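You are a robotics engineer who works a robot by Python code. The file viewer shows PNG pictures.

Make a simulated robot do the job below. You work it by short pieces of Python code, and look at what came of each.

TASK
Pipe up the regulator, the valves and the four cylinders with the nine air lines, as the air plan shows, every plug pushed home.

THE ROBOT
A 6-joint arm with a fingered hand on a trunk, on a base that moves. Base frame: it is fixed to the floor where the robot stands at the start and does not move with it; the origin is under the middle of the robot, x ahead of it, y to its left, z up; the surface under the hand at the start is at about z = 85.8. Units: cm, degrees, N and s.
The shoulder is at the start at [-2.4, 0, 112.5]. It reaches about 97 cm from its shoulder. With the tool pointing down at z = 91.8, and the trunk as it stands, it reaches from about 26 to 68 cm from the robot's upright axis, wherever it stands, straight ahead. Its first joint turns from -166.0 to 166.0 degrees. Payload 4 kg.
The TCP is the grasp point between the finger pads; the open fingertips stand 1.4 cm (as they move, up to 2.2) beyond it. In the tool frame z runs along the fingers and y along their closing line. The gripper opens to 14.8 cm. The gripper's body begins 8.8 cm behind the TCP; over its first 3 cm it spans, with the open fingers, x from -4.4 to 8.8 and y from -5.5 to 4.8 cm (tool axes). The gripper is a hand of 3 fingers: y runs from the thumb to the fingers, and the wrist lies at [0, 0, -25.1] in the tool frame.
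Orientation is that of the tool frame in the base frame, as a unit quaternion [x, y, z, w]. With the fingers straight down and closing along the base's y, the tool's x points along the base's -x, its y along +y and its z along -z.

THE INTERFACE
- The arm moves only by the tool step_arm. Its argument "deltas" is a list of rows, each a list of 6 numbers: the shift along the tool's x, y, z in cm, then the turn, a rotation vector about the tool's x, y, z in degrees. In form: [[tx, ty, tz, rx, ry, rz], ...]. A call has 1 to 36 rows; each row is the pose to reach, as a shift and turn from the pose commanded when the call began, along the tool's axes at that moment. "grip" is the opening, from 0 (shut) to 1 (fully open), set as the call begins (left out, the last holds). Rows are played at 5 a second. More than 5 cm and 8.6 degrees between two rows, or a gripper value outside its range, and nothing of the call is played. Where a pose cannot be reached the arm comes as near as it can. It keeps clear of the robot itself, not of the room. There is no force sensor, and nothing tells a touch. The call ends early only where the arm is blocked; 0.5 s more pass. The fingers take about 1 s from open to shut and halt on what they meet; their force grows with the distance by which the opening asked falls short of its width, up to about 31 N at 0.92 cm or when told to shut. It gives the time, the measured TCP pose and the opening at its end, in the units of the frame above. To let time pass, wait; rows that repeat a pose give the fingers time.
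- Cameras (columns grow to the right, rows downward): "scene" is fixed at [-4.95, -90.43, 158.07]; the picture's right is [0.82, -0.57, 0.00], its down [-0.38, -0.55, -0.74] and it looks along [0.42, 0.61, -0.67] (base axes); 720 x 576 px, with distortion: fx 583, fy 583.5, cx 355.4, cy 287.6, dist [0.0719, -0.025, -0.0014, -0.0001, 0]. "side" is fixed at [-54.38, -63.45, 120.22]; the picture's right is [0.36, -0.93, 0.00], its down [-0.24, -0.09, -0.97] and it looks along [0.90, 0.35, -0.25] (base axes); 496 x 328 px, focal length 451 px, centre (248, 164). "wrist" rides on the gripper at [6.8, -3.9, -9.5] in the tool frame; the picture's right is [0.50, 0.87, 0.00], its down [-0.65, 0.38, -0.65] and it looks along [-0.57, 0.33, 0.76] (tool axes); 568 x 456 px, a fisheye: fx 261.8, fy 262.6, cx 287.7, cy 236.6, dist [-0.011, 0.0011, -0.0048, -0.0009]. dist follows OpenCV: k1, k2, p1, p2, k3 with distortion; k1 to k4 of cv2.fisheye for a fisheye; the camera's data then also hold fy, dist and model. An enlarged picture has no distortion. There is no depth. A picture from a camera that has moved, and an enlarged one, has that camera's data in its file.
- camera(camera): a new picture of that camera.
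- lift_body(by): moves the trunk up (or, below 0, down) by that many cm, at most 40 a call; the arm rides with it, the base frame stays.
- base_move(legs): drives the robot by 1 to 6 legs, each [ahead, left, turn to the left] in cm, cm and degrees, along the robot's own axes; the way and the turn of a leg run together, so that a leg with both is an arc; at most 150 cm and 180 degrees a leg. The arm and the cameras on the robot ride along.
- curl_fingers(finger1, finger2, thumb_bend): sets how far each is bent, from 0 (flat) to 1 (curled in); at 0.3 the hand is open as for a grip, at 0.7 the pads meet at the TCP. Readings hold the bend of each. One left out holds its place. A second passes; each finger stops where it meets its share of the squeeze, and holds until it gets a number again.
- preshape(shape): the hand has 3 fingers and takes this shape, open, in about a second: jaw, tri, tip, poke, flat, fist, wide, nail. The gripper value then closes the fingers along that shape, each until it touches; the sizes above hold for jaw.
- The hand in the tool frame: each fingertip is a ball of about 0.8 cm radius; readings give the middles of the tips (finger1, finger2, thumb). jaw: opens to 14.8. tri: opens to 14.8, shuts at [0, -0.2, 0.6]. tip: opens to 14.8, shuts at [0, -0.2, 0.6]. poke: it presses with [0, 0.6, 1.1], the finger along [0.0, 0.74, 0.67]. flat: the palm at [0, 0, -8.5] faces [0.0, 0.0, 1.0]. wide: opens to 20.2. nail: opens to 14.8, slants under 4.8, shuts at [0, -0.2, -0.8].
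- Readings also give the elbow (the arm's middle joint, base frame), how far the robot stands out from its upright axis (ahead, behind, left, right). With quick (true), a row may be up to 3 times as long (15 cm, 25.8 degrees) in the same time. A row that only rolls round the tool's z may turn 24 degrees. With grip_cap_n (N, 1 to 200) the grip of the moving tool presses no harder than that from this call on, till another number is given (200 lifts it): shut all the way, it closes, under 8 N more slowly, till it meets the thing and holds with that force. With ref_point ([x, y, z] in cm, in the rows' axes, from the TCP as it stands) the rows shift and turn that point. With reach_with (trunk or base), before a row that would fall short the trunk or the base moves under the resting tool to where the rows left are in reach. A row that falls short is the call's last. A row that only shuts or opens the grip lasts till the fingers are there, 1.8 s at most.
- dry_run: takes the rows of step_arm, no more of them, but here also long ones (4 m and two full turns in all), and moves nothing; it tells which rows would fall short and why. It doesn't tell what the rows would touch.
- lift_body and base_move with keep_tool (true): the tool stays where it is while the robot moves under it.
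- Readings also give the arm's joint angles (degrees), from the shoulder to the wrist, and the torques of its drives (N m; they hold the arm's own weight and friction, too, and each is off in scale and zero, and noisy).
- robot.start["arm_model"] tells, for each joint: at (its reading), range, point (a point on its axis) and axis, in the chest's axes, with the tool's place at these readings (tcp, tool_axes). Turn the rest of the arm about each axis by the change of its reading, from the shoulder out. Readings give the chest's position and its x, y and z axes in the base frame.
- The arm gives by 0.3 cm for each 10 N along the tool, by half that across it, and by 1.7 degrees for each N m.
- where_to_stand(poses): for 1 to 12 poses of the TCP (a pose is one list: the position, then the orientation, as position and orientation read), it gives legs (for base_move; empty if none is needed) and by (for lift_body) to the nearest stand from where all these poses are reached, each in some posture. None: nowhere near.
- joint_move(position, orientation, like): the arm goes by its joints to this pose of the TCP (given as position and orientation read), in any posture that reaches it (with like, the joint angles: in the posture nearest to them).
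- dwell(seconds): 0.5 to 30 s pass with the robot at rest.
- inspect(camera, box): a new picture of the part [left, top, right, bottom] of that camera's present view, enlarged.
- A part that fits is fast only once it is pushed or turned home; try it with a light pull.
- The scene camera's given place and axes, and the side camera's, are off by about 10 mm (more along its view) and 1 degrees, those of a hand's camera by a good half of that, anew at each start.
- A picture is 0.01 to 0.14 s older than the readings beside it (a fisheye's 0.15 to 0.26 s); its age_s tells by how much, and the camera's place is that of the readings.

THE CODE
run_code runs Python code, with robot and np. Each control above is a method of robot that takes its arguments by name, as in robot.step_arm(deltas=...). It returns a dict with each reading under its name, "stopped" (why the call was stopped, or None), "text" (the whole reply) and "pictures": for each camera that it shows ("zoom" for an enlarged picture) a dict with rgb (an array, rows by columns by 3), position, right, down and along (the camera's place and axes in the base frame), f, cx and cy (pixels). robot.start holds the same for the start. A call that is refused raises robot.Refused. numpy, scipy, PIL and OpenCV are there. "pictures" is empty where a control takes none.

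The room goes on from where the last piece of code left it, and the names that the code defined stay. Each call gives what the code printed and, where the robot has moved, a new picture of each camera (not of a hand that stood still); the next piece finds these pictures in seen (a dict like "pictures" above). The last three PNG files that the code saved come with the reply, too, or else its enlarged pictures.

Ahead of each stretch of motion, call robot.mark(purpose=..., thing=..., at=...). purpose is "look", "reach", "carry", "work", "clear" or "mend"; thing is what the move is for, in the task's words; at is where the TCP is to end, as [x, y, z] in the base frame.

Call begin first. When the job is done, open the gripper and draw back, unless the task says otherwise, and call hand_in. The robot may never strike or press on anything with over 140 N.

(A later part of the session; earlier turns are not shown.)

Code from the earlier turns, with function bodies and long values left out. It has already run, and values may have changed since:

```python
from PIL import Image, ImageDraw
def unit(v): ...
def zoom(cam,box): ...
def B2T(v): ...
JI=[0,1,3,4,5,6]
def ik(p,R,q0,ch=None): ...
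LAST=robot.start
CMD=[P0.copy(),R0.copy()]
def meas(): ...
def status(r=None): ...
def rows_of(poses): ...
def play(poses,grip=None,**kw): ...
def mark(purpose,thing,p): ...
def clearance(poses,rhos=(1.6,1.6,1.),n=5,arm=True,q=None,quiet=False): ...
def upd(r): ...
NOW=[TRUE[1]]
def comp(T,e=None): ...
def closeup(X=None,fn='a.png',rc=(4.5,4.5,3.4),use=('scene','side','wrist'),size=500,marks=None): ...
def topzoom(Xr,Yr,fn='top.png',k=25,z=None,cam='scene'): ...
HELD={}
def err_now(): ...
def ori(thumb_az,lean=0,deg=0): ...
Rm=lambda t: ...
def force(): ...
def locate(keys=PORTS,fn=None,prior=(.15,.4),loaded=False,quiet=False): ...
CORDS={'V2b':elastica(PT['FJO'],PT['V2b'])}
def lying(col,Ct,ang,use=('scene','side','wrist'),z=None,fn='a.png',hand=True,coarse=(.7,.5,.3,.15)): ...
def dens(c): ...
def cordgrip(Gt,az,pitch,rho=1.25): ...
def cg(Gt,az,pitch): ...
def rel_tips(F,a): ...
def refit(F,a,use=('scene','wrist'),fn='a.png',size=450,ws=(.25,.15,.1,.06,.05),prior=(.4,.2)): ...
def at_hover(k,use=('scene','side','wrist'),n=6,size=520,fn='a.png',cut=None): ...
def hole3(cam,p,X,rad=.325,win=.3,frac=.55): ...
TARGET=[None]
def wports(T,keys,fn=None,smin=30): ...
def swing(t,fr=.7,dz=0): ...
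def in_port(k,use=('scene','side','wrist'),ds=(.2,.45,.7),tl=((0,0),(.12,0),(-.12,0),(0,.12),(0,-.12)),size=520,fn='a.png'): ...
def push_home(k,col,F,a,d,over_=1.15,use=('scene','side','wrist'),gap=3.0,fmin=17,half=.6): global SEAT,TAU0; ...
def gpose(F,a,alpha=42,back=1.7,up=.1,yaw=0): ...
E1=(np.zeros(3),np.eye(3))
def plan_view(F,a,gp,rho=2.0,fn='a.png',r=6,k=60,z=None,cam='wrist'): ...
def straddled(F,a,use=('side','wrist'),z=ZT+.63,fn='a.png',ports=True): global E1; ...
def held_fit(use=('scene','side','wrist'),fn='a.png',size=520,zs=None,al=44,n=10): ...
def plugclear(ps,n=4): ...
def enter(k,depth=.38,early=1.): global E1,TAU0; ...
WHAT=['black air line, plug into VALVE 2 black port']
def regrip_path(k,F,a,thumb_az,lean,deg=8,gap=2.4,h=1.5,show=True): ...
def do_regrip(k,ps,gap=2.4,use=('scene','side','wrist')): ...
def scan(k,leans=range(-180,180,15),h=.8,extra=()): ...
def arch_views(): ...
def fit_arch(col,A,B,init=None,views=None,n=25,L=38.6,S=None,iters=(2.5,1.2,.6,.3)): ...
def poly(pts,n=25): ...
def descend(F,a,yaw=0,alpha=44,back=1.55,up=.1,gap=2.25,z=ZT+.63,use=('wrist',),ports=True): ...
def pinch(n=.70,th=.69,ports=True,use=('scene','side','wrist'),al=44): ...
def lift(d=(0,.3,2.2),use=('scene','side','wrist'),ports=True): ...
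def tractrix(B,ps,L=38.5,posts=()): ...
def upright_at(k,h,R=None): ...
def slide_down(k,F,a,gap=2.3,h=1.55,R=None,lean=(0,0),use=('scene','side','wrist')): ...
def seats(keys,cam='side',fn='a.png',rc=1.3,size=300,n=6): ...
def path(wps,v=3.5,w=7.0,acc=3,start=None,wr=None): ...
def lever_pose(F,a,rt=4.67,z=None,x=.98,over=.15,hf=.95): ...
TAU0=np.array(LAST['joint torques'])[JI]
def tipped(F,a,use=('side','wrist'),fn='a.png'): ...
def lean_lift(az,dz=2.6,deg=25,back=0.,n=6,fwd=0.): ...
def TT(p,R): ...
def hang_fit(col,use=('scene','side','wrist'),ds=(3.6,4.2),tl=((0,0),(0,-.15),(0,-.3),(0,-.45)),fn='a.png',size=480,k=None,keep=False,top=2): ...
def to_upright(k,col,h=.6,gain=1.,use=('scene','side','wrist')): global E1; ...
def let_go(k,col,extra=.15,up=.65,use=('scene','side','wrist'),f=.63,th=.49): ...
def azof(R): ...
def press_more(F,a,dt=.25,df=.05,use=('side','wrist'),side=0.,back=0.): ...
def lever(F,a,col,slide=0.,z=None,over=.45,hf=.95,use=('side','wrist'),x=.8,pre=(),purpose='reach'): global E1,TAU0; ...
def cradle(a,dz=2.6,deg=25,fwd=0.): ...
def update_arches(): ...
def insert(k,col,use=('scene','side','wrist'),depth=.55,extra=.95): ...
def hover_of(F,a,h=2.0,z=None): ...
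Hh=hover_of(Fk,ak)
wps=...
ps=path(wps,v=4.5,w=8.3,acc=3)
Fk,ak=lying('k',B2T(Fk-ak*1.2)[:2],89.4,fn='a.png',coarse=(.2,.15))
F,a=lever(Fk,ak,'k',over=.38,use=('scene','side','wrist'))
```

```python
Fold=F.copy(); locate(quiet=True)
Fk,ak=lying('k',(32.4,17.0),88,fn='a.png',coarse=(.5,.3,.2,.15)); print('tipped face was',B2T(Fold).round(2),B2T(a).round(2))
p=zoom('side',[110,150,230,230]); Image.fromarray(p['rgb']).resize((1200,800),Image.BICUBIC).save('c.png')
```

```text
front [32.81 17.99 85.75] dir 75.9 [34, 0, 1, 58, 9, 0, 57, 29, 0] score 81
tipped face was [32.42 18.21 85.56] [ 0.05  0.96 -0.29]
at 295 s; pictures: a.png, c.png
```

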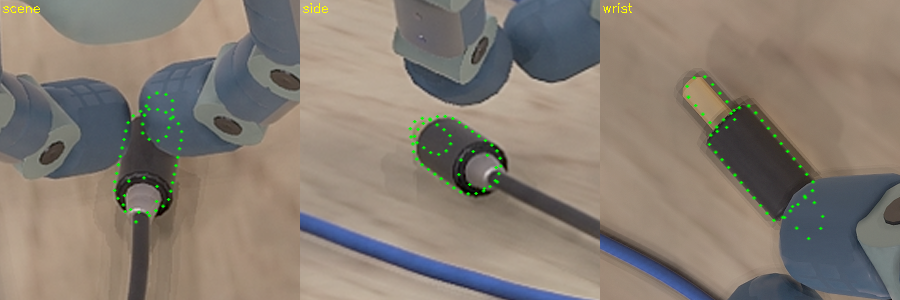

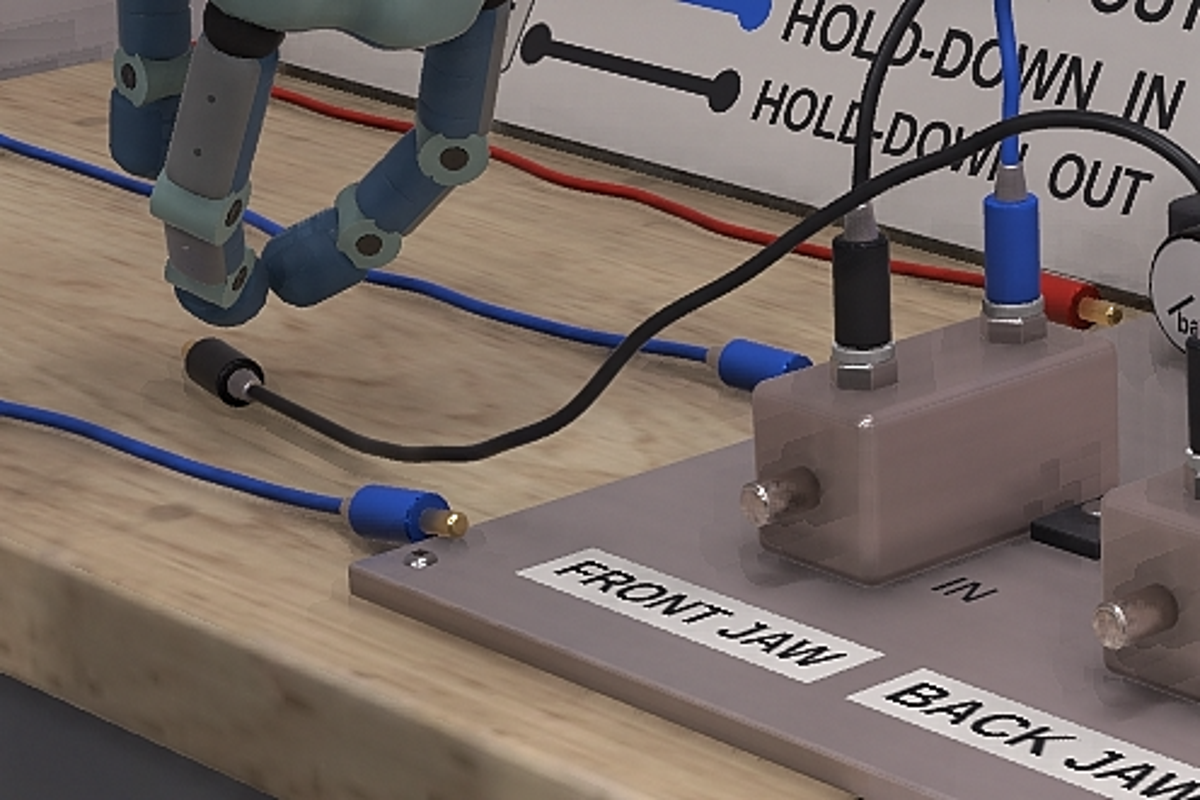

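```python
Hh=hover_of(Fk,ak,h=1.3); mark('mend',WHAT[0],Hh[0]); upd(robot.curl_fingers(finger1=.63,finger2=.63))
ps=path([Hh],v=2,w=7,acc=2); clearance(ps,(2.05,2.1,4.7),n=3); play(ps+[Hh]*3); status(); locate()
Fk,ak=lying('k',B2T(Fk-ak*1.2)[:2],76,fn='a.png',coarse=(.2,.15)); rel_tips(Fk,ak)
```

```text
6 rows; clear: [(1.12, 'cordtmp', 'f0_0', 5), (1.78, 'table', 'f1_0', 5), (9.32, 'board', 'f0_4', 5)]
   ik err 0.00 qmin [ -2.  18.   0. 131.   4.  19.  38.] qmax [ 13.  20.   0. 135.  66.  29. 124.] max step 27.0 end [ -2.  20.   0. 131.   4.  21. 124.]
t 297.3 stopped None TCP(table) [31.77 14.25 88.31] err [-0.08  0.06 -0.02] [ 0.29 -0.22  0.06] gap 4.53 bend [0.63, 0.63, 0.49]
   tips [[1.82, 1.09, 0.56], [-1.81, 1.0, 0.63], [-0.02, -4.72, 0.6]] q [-1.7, 19.6, 0.0, 131.4, 4.1, 19.9, 123.1] tau [-0.74, -15.1, -0.31, -1.81, 0.11, -0.1, -0.11]
located by 0 ports: true-cmd [-0.02  0.07 -0.03] [ 0.15 -0.18 -0.01] res None
front [32.78 17.82 85.73] dir 77.8 [40, 16, 0, 35, 0, 0, 63, 25, 14] score 147
tips along [-4.82 -4.61  1.04] side [ 1.62 -2.01 -0.03] up [1.95 1.87 2.15] z [87.7  87.63 87.87]
at 297 s; pictures: scene, wrist, side, a.png
```

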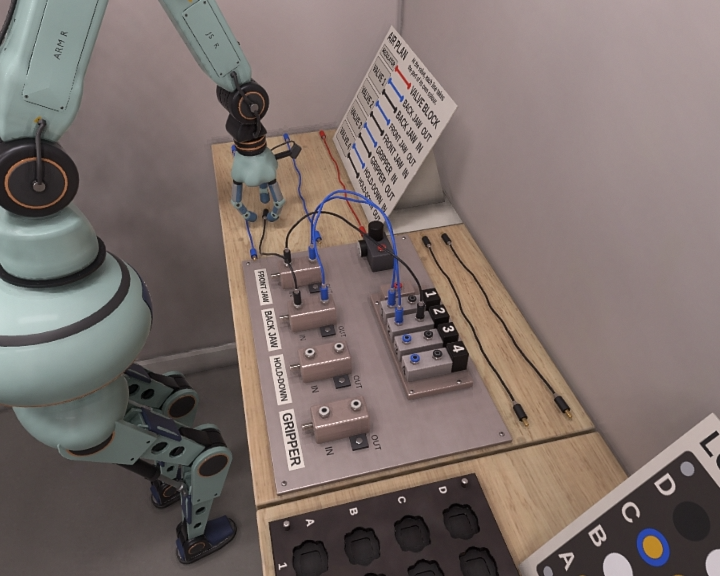

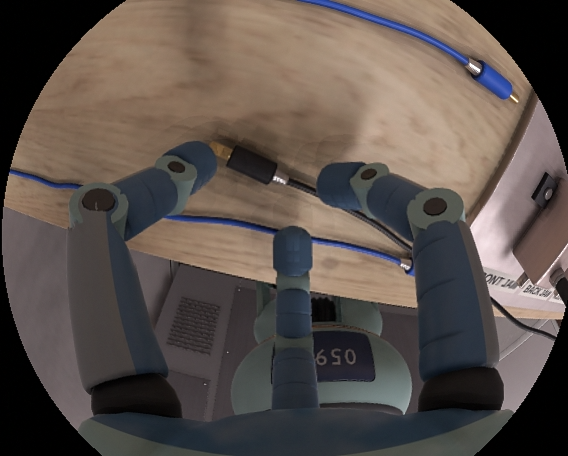

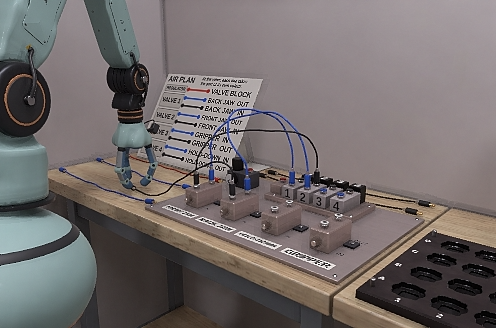

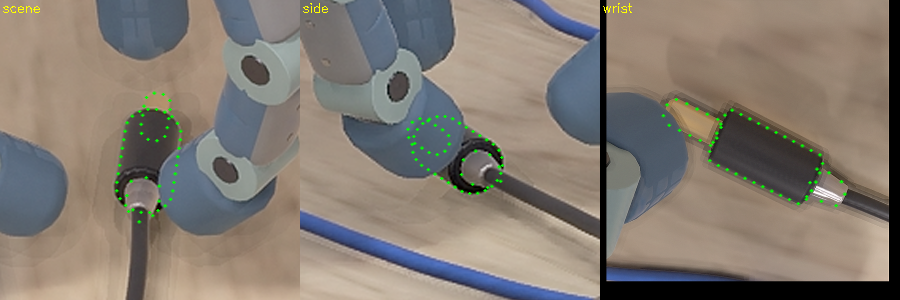

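```python
def scoop(F,a,slide=0.,z=None,over=.42,hf=.92,x=.72,pre=(),purpose='reach',f=.70,use=('scene','side','wrist')):
    global E1,TAU0
    E1=err_now(); th=LAST['fingertips'][2]; rt=-th[1]; ah=unit(a*[1,1,0]); TAU0=np.array(LAST['joint torques'])[JI]
    def LP(s,o):
        p,R=lever_pose(F-ah*s,a,rt=rt,z=z,x=x,over=over,hf=hf); return comp((p+[0,0,over-o]-R[:,0]*th[0]*.6-R[:,2]*(th[2]-.6)*.5,R),E1)
    g0=LP(0,-.1); up=(g0[0]+[0,0,.35],g0[1]); ps=path(list(pre)+[up,g0],v=1.2,w=5,acc=1.5)
    ps+=[LP(slide*t,o) for t,o in([(.15,-.03),(.45,.0),(.75,.12),(.95,over-.1),(1,over)] if slide else [(0,over*.45),(0,over)])]
    mark(purpose,WHAT[0],ps[-1][0]); r0=robot.step_arm(deltas=rows_of(ps)); r1=robot.curl_fingers(finger1=f,finger2=f)
    assert not r0['stopped'],r0['text']; CMD[0],CMD[1]=ps[-1][0].copy(),ps[-1][1].copy(); print('pressed',r0['fingertips']); upd(r1); print('force',force(),LAST['fingertips']); TARGET[0]=None
    m=meas(); NOW[0]=((m[0]+CMD[0]+E1[0])/2*[1,1,0]+m[0]*[0,0,1],E1[1]@CMD[1]); return tipped(F-ah*slide,a,use)
F,a=scoop(Fk,ak,purpose='mend')
```

```text
pressed [[1.82, 1.09, 0.56], [-1.81, 1.0, 0.63], [-0.02, -4.72, 0.6]]
force [-0.8  3.   7.1] [[0.79, 0.5, 0.62], [-0.69, 0.48, 0.58], [-0.08, -4.72, 0.66]]
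  81 [50, 0, 0, 12, 0, 0, 61, 10, 14] [32.84 17.5  85.53] pitch 18.8
tips along [-4.19 -4.21  0.7 ] side [ 0.72 -0.76 -0.24] up [-0.74 -0.7   1.03] z [86.19 86.23 86.28]
at 301 s; pictures: scene, wrist, side, a.png
```

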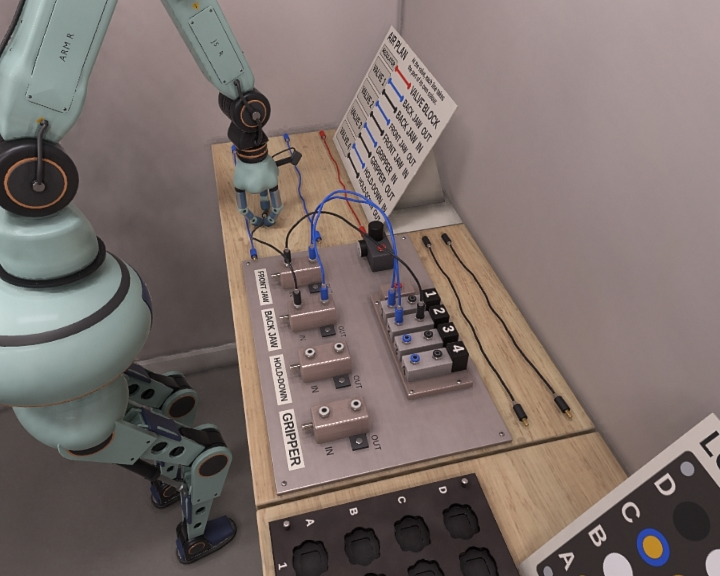

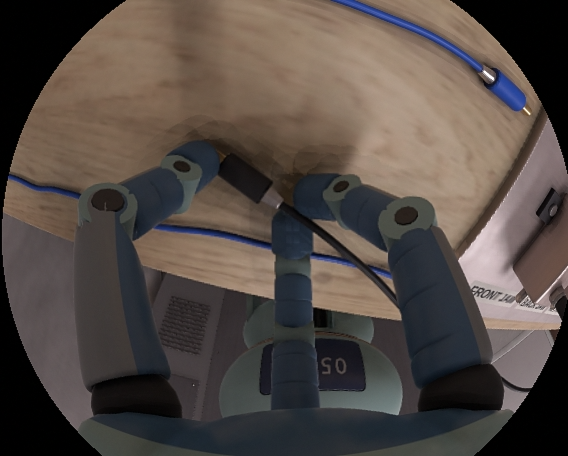

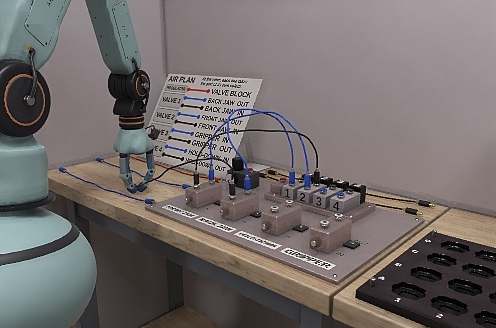

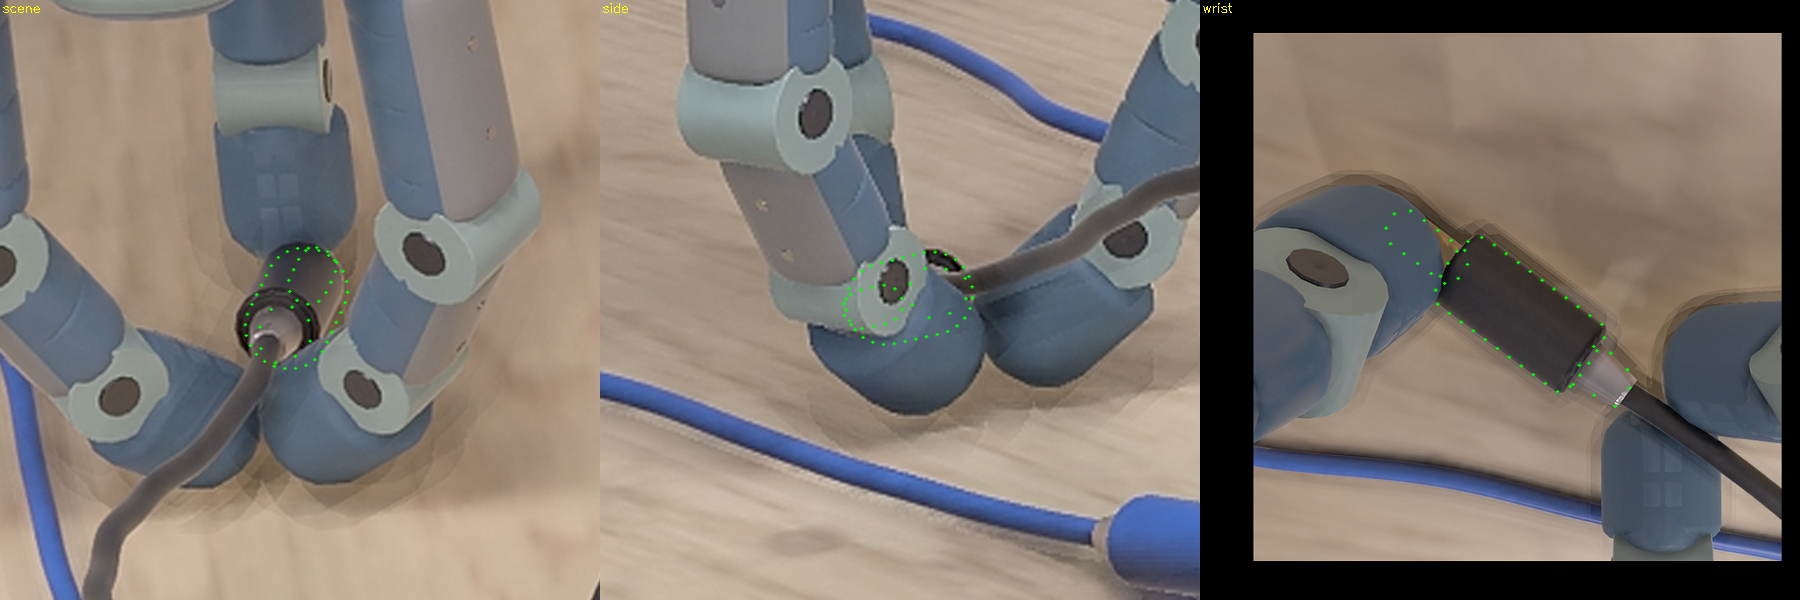

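```python
def raise_plug(a,dz=2.8,deg=25,fwd=0.):
    t=B2T(a); az=np.degrees(np.arctan2(t[1],t[0]))
    ps=lean_lift(az,dz,deg,fwd=fwd); mark('carry',WHAT[0],ps[-1][0]); play(ps+ps[-1:]); NOW[0]=meas(); print(LAST['fingertips'],LAST['joint angles']); closeup(NOW[0][0]+NOW[0][1][:,2]*1.5,rc=(5,5,4.5))
CORDS.pop('tmp'); raise_plug(a)
```

```text
[[0.79, 0.5, 0.62], [-0.69, 0.48, 0.58], [0.0, -4.72, 0.62]] [14.4, 18.3, 0.0, 139.9, 80.1, 26.8, 32.5]
at 302 s; pictures: scene, wrist, side, a.png
```

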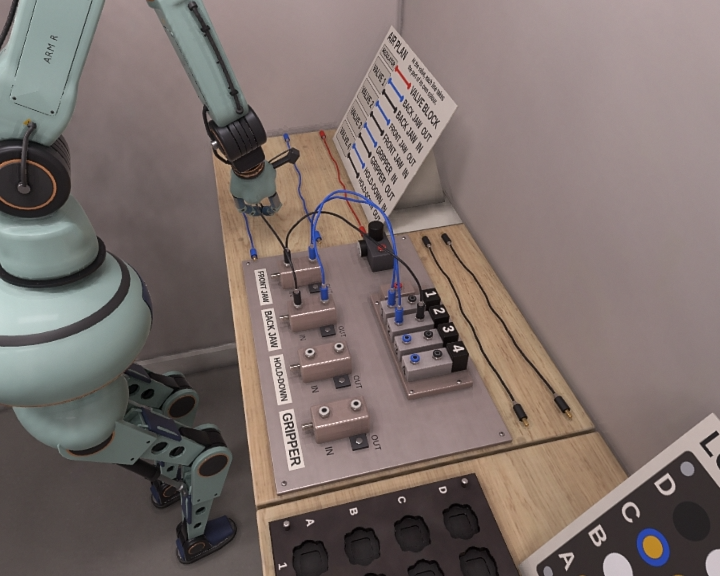

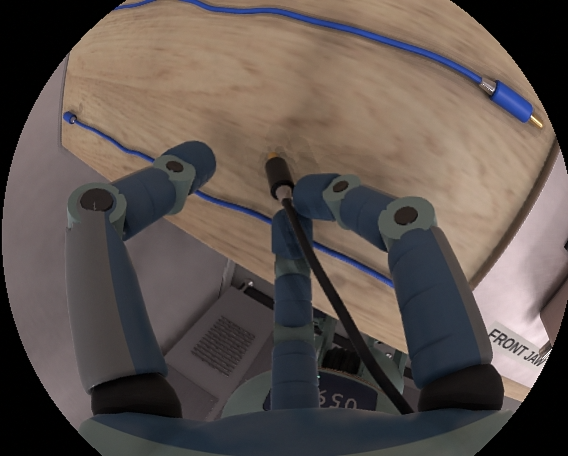

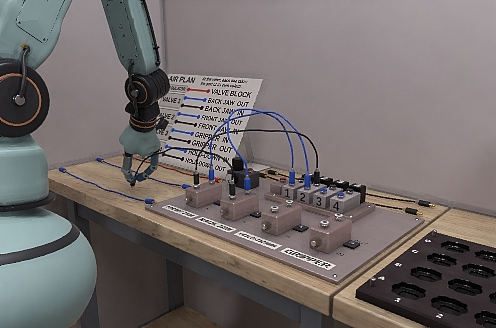

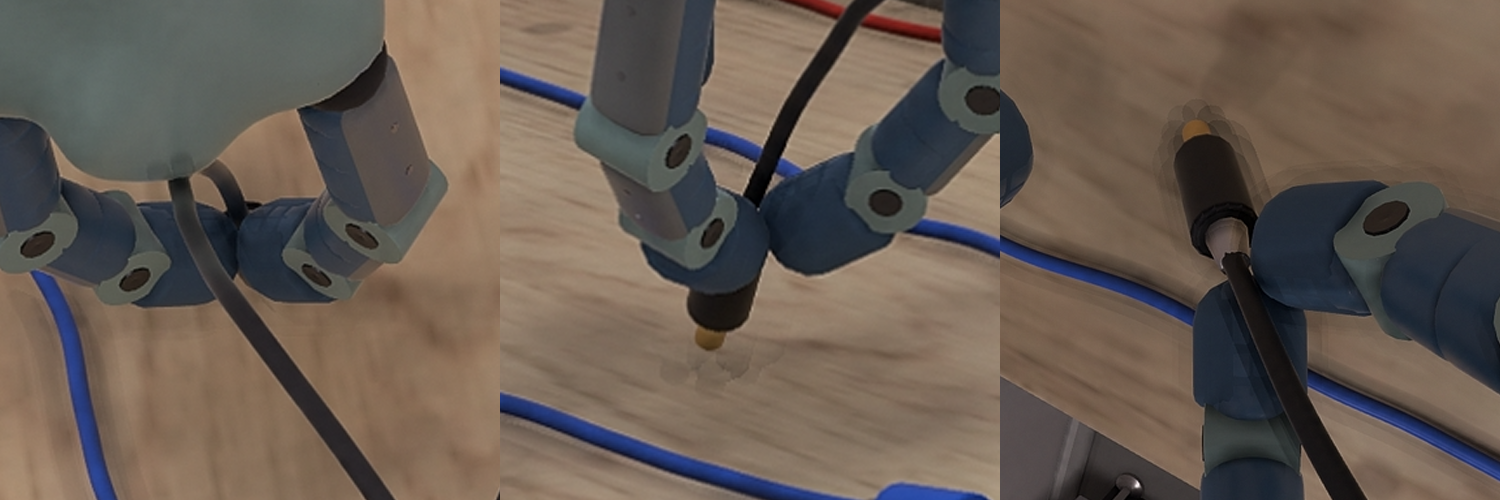

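```python
r=upd(robot.curl_fingers(thumb_bend=.705)); print(LAST['fingertips']); NOW[0]=meas()
HELD.update(F=np.array([0,-.8,4.4]),a=unit(np.array([0,-.27,.96])),col='k'); k='V1k'; q=np.array([44,31,0,90,7,53,140.])
for az in(0,10,20,30,45,60):
    T_=upright_at(k,-1.2,ori(az)); b,q_=clearance([T_],(.8,.8,.8),quiet=True,q=q); print(az,q_[JI].round(0),round(ik(*T_,q)[1],2),sorted([(v[0],kk,v[1]) for kk,v in b.items()])[:4])
H=comp(upright_at(k,1.0,ori(25)),E1)
wps=[TT((32.8,10.5,97),ori(76,256,17)),TT((37.5,3,106),ori(65,250,4)),TT((47,-3.5,109),ori(50,45,3)),TT((54.5,-11,106),ori(36,35,9)),TT((56,-17.5,100.5),ori(28,28,14)),H]
ps=path(wps,v=3.6,w=6.5,acc=4); b,q=clearance(ps,(.9,.9,.9),n=6); plugclear(ps,5)
```

```text
[[0.81, 0.52, 0.65], [-0.68, 0.47, 0.54], [-0.04, -1.01, 0.71]]
0 [ 40.  49.  60.  -0.  80. 161.] 0.0 [(0.1, 'cordV2k', 'f0_8'), (1.68, 'plugV2k', 'f0_4'), (2.08, 'cordV1b', 'f1_9'), (2.18, 'cordV2b', 'f0_6')]
10 [ 39.  48.  62.  -3.  78. 153.] 0.0 [(0.43, 'cordV2k', 'f0_7'), (1.55, 'cordV1b', 'f1_9'), (1.57, 'plugV2k', 'f0_4'), (2.24, 'plugV1b', 'f1_1')]
20 [ 38.  47.  64.  -5.  76. 145.] 0.0 [(0.77, 'cordV2k', 'f0_6'), (1.01, 'cordV1b', 'f1_9'), (1.55, 'plugV2k', 'f0_4'), (2.05, 'plugV1b', 'f1_1')]
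30 [ 37.  46.  67.  -7.  73. 136.] 0.0 [(0.47, 'cordV1b', 'f1_9'), (1.08, 'cordV2k', 'f0_4'), (1.65, 'plugV2k', 'f0_4'), (1.82, 'plugV1b', 'f1_2')]
45 [ 36.  43.  72. -10.  67. 124.] 0.0 [(-0.31, 'cordV1b', 'f1_10'), (1.16, 'cordV2b', 'palm'), (1.49, 'plugV1b', 'f1_3'), (1.57, 'cordV2k', 'f0_4')]
60 [ 35.  40.  77. -12.  61. 112.] 0.0 [(-0.98, 'cordV1b', 'f1_9'), (0.39, 'cordV2b', 'palm'), (1.23, 'plugV1b', 'f1_3'), (1.97, 'cordV2k', 'f1_10')]
21 rows; clear: [(0.21, 'cordV1b', 'f1_8', 20), (1.09, 'cordV2k', 'f0_4', 20), (1.78, 'cordV2b', 'f1_10', 20), (3.08, 'plugV1b', 'f1_0', 20), (3.14, 'plugV2k', 'f0_1', 20), (3.38, 'table', 'f1_0', 0)]
   ik err 0.00 qmin [14.  0.  0. 60. -6. 26. 35.] qmax [ 38.  45.   0. 140.  78.  80. 140.] max step 17.0 end [ 38.  45.   0.  64.  -6.  77. 140.]
   plug: [(0.48, 'table'), (1.12, 'portV1k'), (1.97, 'sol'), (1.97, 'valves'), (2.97, 'plugV1b')]
at 303 s; pictures: scene, wrist, side, 2201_zoom.png
```

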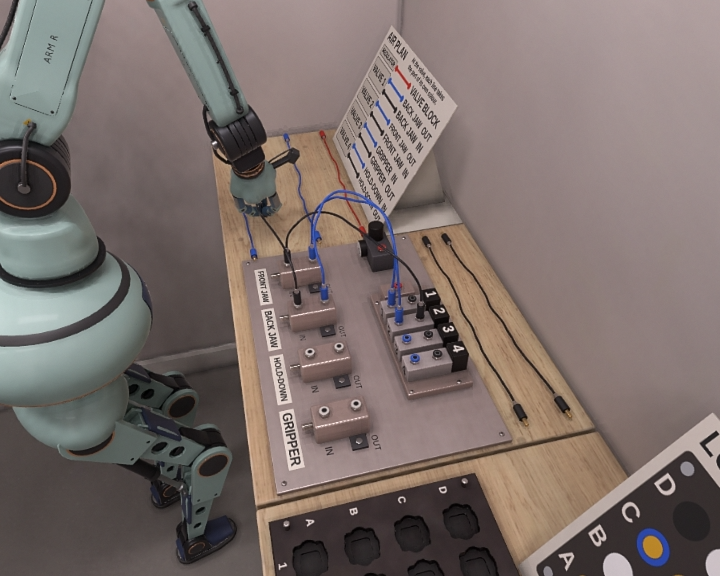

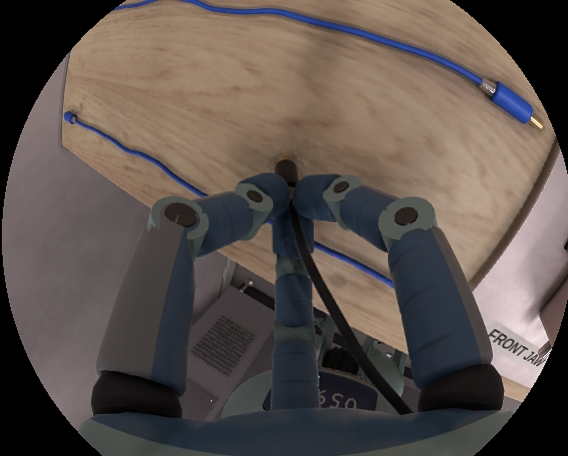

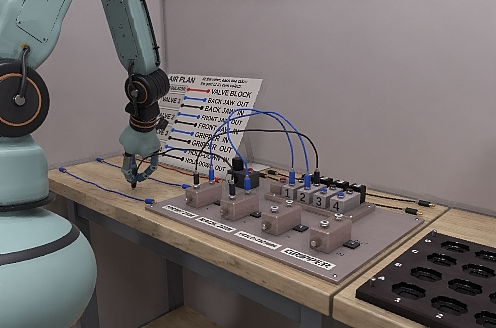

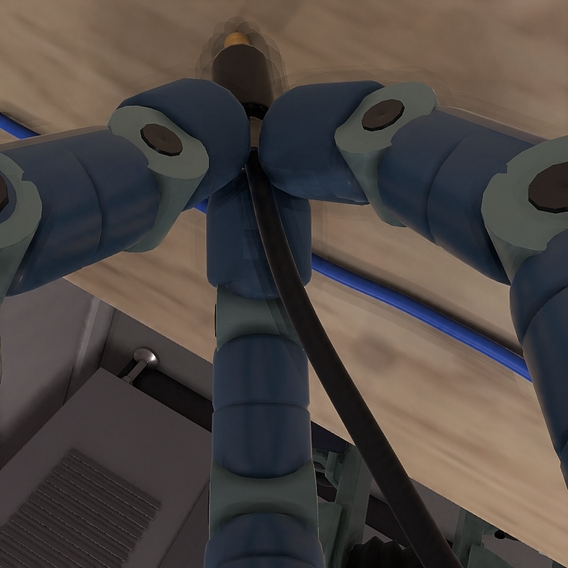

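```python
H=comp(upright_at(k,1.0,ori(19)),E1)
wps=[TT((32.8,10.5,97),ori(76,256,17)),TT((37.5,3,106),ori(65,250,4)),TT((47,-3.5,108.5),ori(50,45,3)),TT((54.5,-11,106),ori(33,32,9)),TT((56,-17.5,100.5),ori(22,22,14)),H]
ps=path(wps,v=3.6,w=6.5,acc=4); b,q=clearance(ps,(.9,.9,.9),n=4)
WHAT[0]='second plug of the black line, into the black port of valve 1'; mark('carry',WHAT[0],H[0])
r=play(ps+[H]*3,grip=0,grip_cap_n=7.5); status(); TARGET[0]=k; locate()
F,a=hang_fit('k',k=k,ds=(3.6,4.1),tl=((0,0),(0,-.15),(0,-.3),(0,-.45)))
```

```text
21 rows; clear: [(0.54, 'cordV1b', 'f1_8', 20), (0.91, 'cordV2k', 'f0_4', 20), (2.1, 'cordV2b', 'f1_10', 20), (3.12, 'plugV2k', 'f0_1', 20)]
   ik err 0.00 qmin [14.  0.  0. 58. -5. 26. 35.] qmax [ 38.  46.   0. 140.  78.  81. 145.] max step 17.0 end [ 38.  46.   0.  62.  -5.  79. 145.]
t 308.4 stopped None TCP(table) [ 53.49 -21.14  97.79] err [-0.    0.15  0.07] [ 0.09 -0.06  0.24] gap 0.0 bend [0.69, 0.69, 0.7]
   tips [[0.72, 0.45, 0.66], [-0.68, 0.47, 0.54], [-0.06, -0.8, 0.59]] q [38.2, 45.7, 0.0, 62.7, -4.7, 78.4, 144.9] tau [0.99, -23.8, -0.21, -5.18, -0.17, 0.21, -0.02]
   target hole 0.70 [294.5 298. ] [294.4 297.6]
located by 8 ports: true-cmd [-0.08  0.25  0.07] [-0.13 -0.24  0.17] res 0.6
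  177 [47, 27, 0, 60, 34, 2, 20, 13, 0] tip [-1.17 -0.46  1.71] axis [-0.284 -0.165 -0.945] F [0.15 0.18 4.11] [0.06 0.05 1.  ]
  177 [47, 27, 0, 60, 34, 2, 20, 13, 0] tip [-1.17 -0.46  1.71] axis [-0.284 -0.165 -0.945] F [0.15 0.18 4.11] [0.06 0.05 1.  ]
at 308 s; pictures: scene, wrist, side, a.png
```

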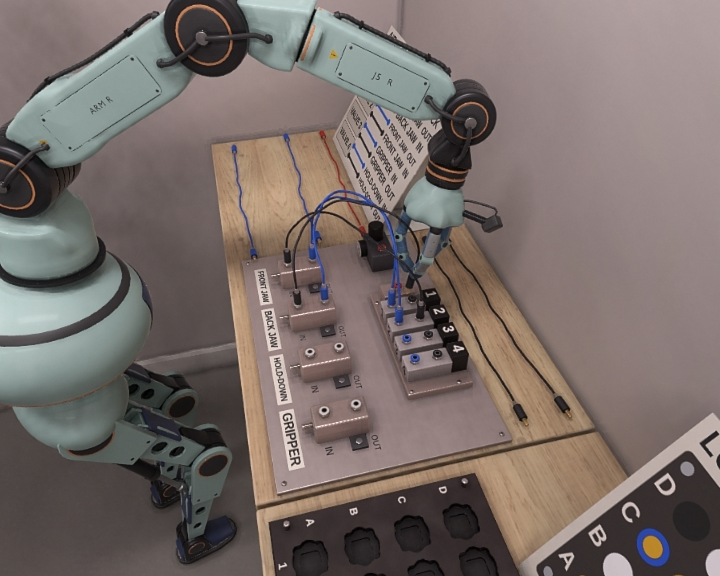

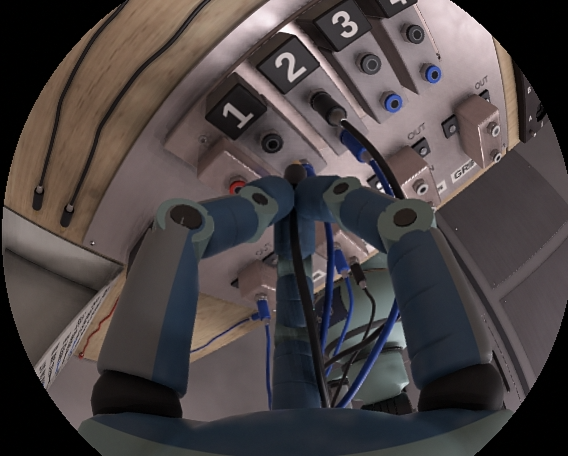

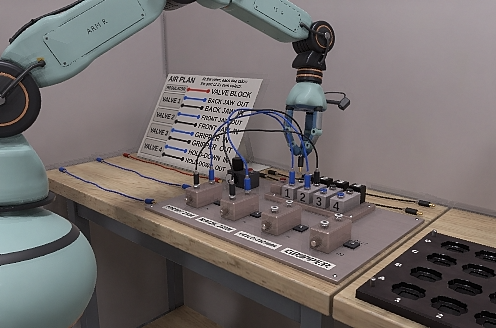

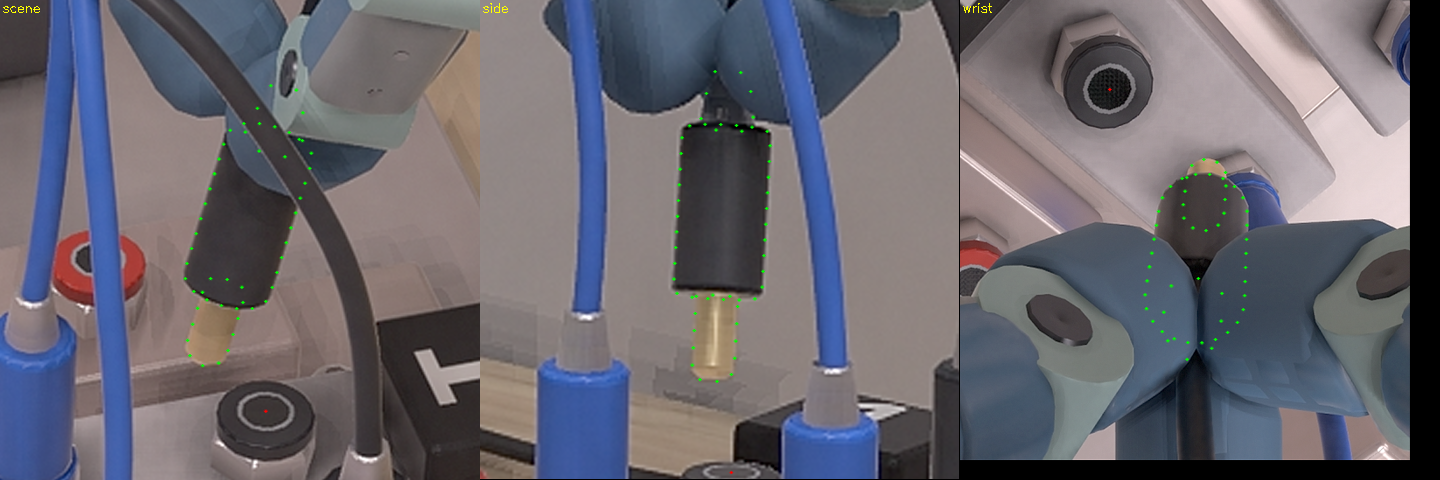

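```python
F,a=to_upright(k,'k',h=.6,gain=.95)
```

```text
6 rows; clear: [(-0.9, 'cordV1b', 'f1_9', 4), (-0.37, 'cordV2k', 'f0_6', 5), (-0.13, 'cordV2b', 'f1_12', 5), (1.96, 'plugV2k', 'f0_3', 5)]
   ik err 0.00 qmin [ 39.  38.   0.  64.  -4.  59. 132.] qmax [ 44.  45.   0.  79.  11.  77. 145.] max step 5.0 end [ 44.  38.   0.  79.  11.  59. 132.]
   target hole 0.70 [273.1 304.5] 
located by 8 ports: true-cmd [-0.07  0.07  0.08] [-0.15 -0.16  0.15] res 1.9
  150 [29, 22, 0, 56, 32, 0, 20, 13, 0] tip [-0.   -0.17  0.59] axis [-0.022 -0.014 -1.   ] F [0.14 0.2  4.12] [0.06 0.06 1.  ]
  149 [29, 22, 0, 56, 31, 0, 20, 13, 0] tip [ 0.   -0.17  0.59] axis [-0.017 -0.009 -1.   ] F [0.14 0.21 4.12] [0.06 0.05 1.  ]
at 310 s; pictures: scene, wrist, side, a.png
```

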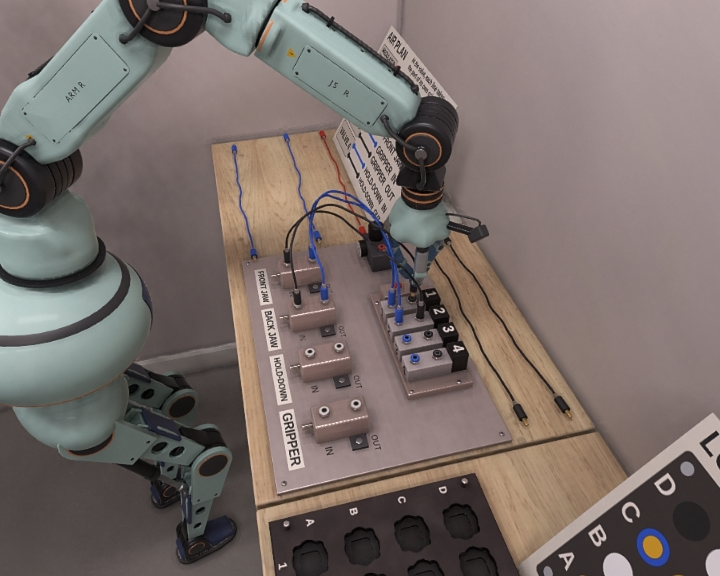

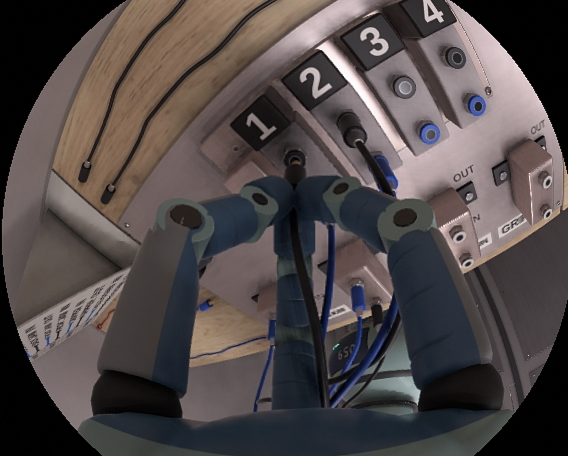

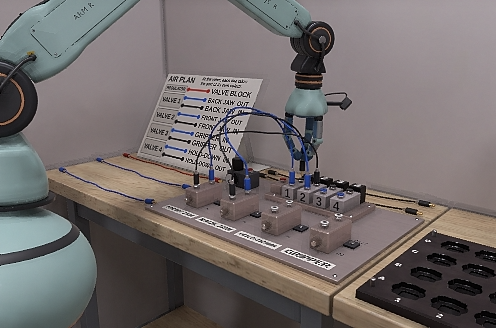

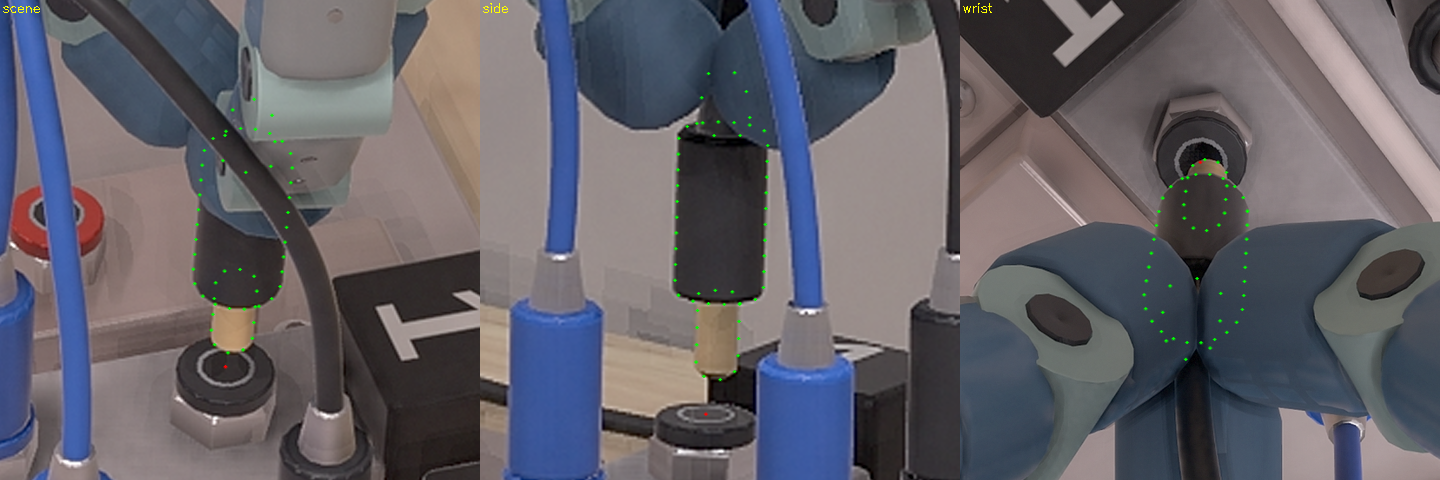

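```python
F,a=insert(k,'k',extra=.85)
```

```text
tips [[0.72, 0.45, 0.66], [-0.68, 0.47, 0.54], [-0.06, -0.8, 0.59]] force [-0.7 -0.1  5.6]
  90 [27, 3, 0, 54, 11, 0, 19, 0, 0] tip-port [ 0.02 -0.02 -0.42] axis [-0.002  0.001 -1.   ]
  90 [27, 3, 0, 54, 11, 0, 19, 0, 0] tip-port [ 0.02 -0.03 -0.42] axis [ 0. -0. -1.]
  90 [27, 2, 0, 56, 10, 0, 19, 0, 0] tip-port [ 0.03 -0.03 -0.46] axis [ 0.  0. -1.]
t 313.7 stopped None TCP(table) [ 53.24 -21.57  94.81] err [ 0.1  -0.01  0.7 ] [ 0.04 -0.47  0.23] gap 0.06 bend [0.7, 0.7, 0.7]
   tips [[0.72, 0.45, 0.66], [-0.68, 0.47, 0.54], [-0.06, -0.8, 0.59]] q [44.7, 38.6, 0.0, 81.8, 13.0, 54.6, 129.4] tau [0.6, -13.07, -0.3, -0.28, -0.28, 0.07, -0.06]
push [ 0.6  0.2 14.7]
V1k face - port [ 0.02 -0.02 -0.11] axis [-0.01  -0.027 -1.   ] [22, 0, 0, 48, 0, 0, 19, 0, 0] score 61
at 314 s; pictures: scene, wrist, side, b.png, a.png
```

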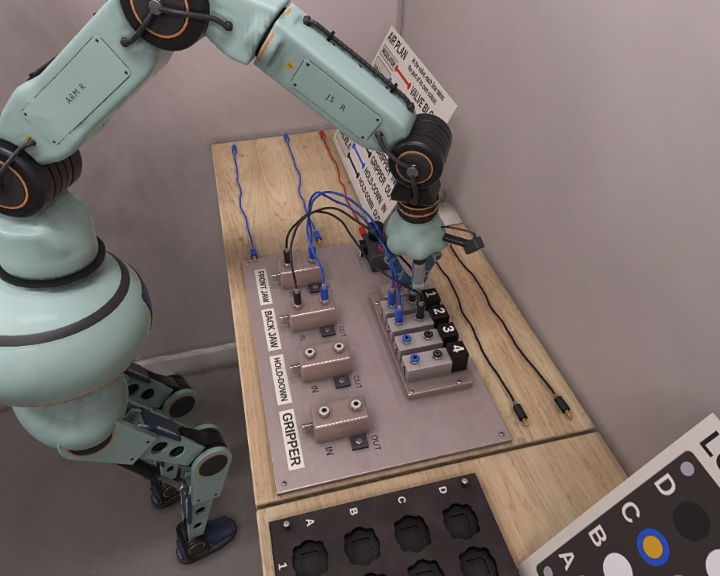

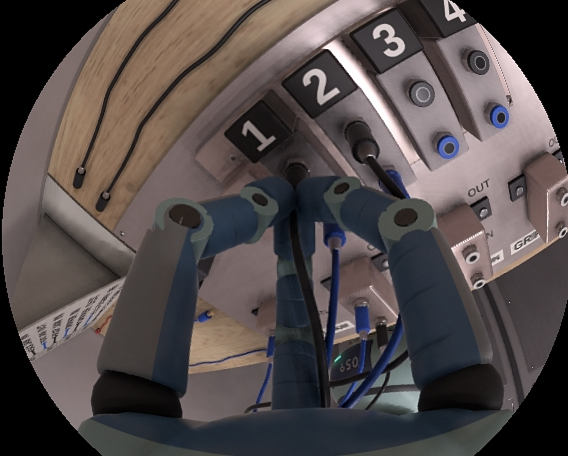

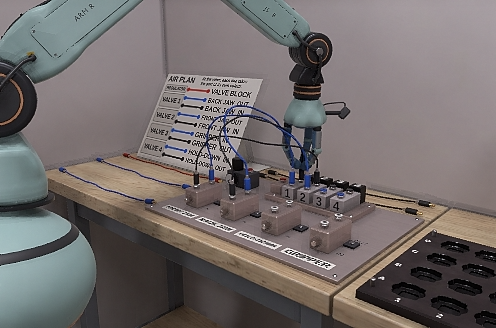

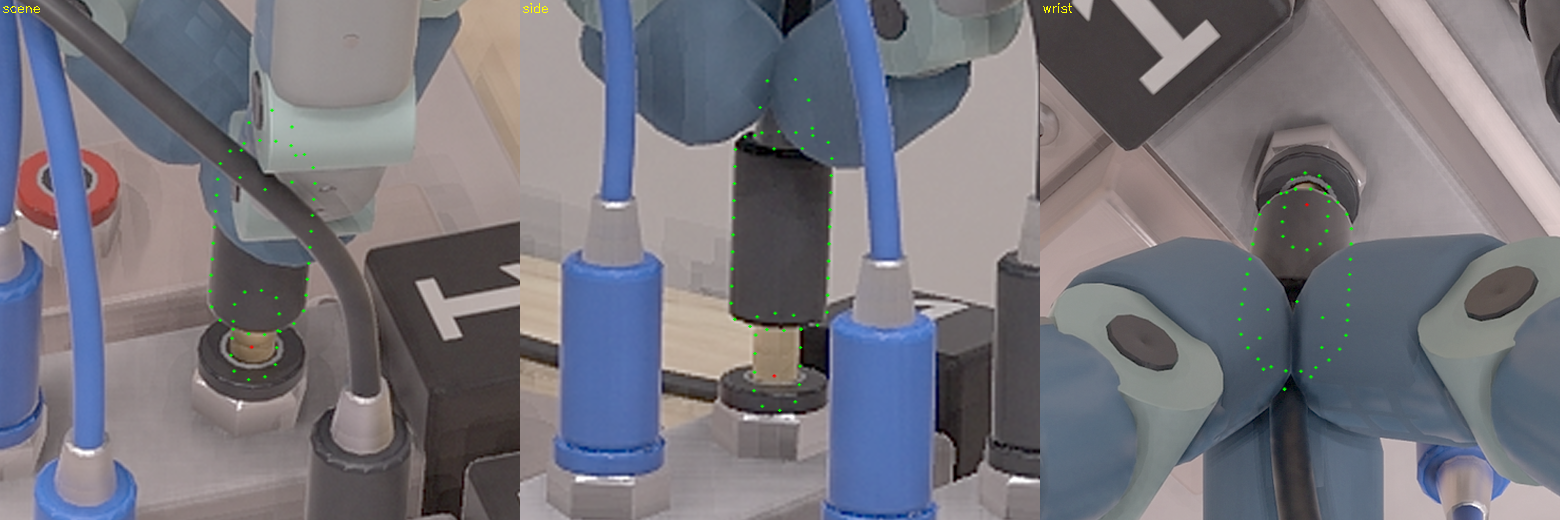

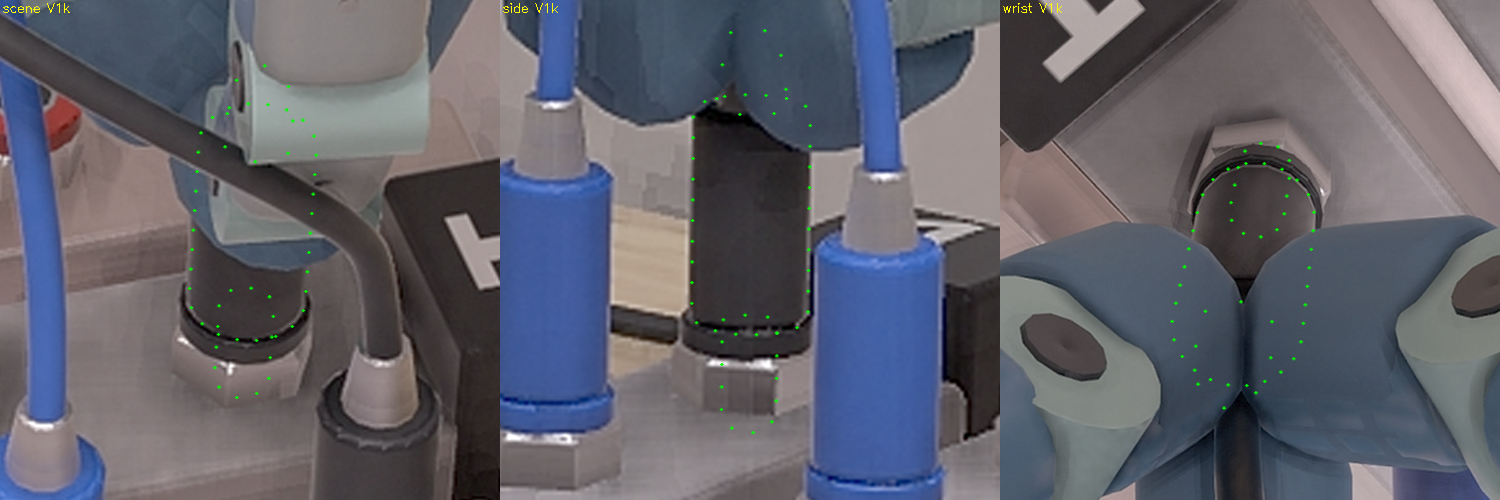

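```python
F,a=let_go('V1k','k',extra=.15,up=.7)
topzoom((40,62),(-10,14),fn='b.png',k=42)
Fr,ar=lying('r',(51.2,5.2),-90,use=('scene','side'),hand=False,fn='c.png',coarse=(.5,.3,.15))
```

```text
[[1.8, 1.0, 0.53], [-1.91, 1.09, 0.47], [-0.01, -4.65, 0.57]]
V1k face - port [ 0.02 -0.02 -0.05] axis [ 0.011 -0.012 -1.   ] [25, 0, 2, 62, 0, 12, 63, 0, 2] score 110
front [51.18  4.02 85.75] dir -90.0 [51, 3, 2, 50, 20, 2] score 80
at 316 s; pictures: scene, wrist, side, a.png, b.png, c.png
```

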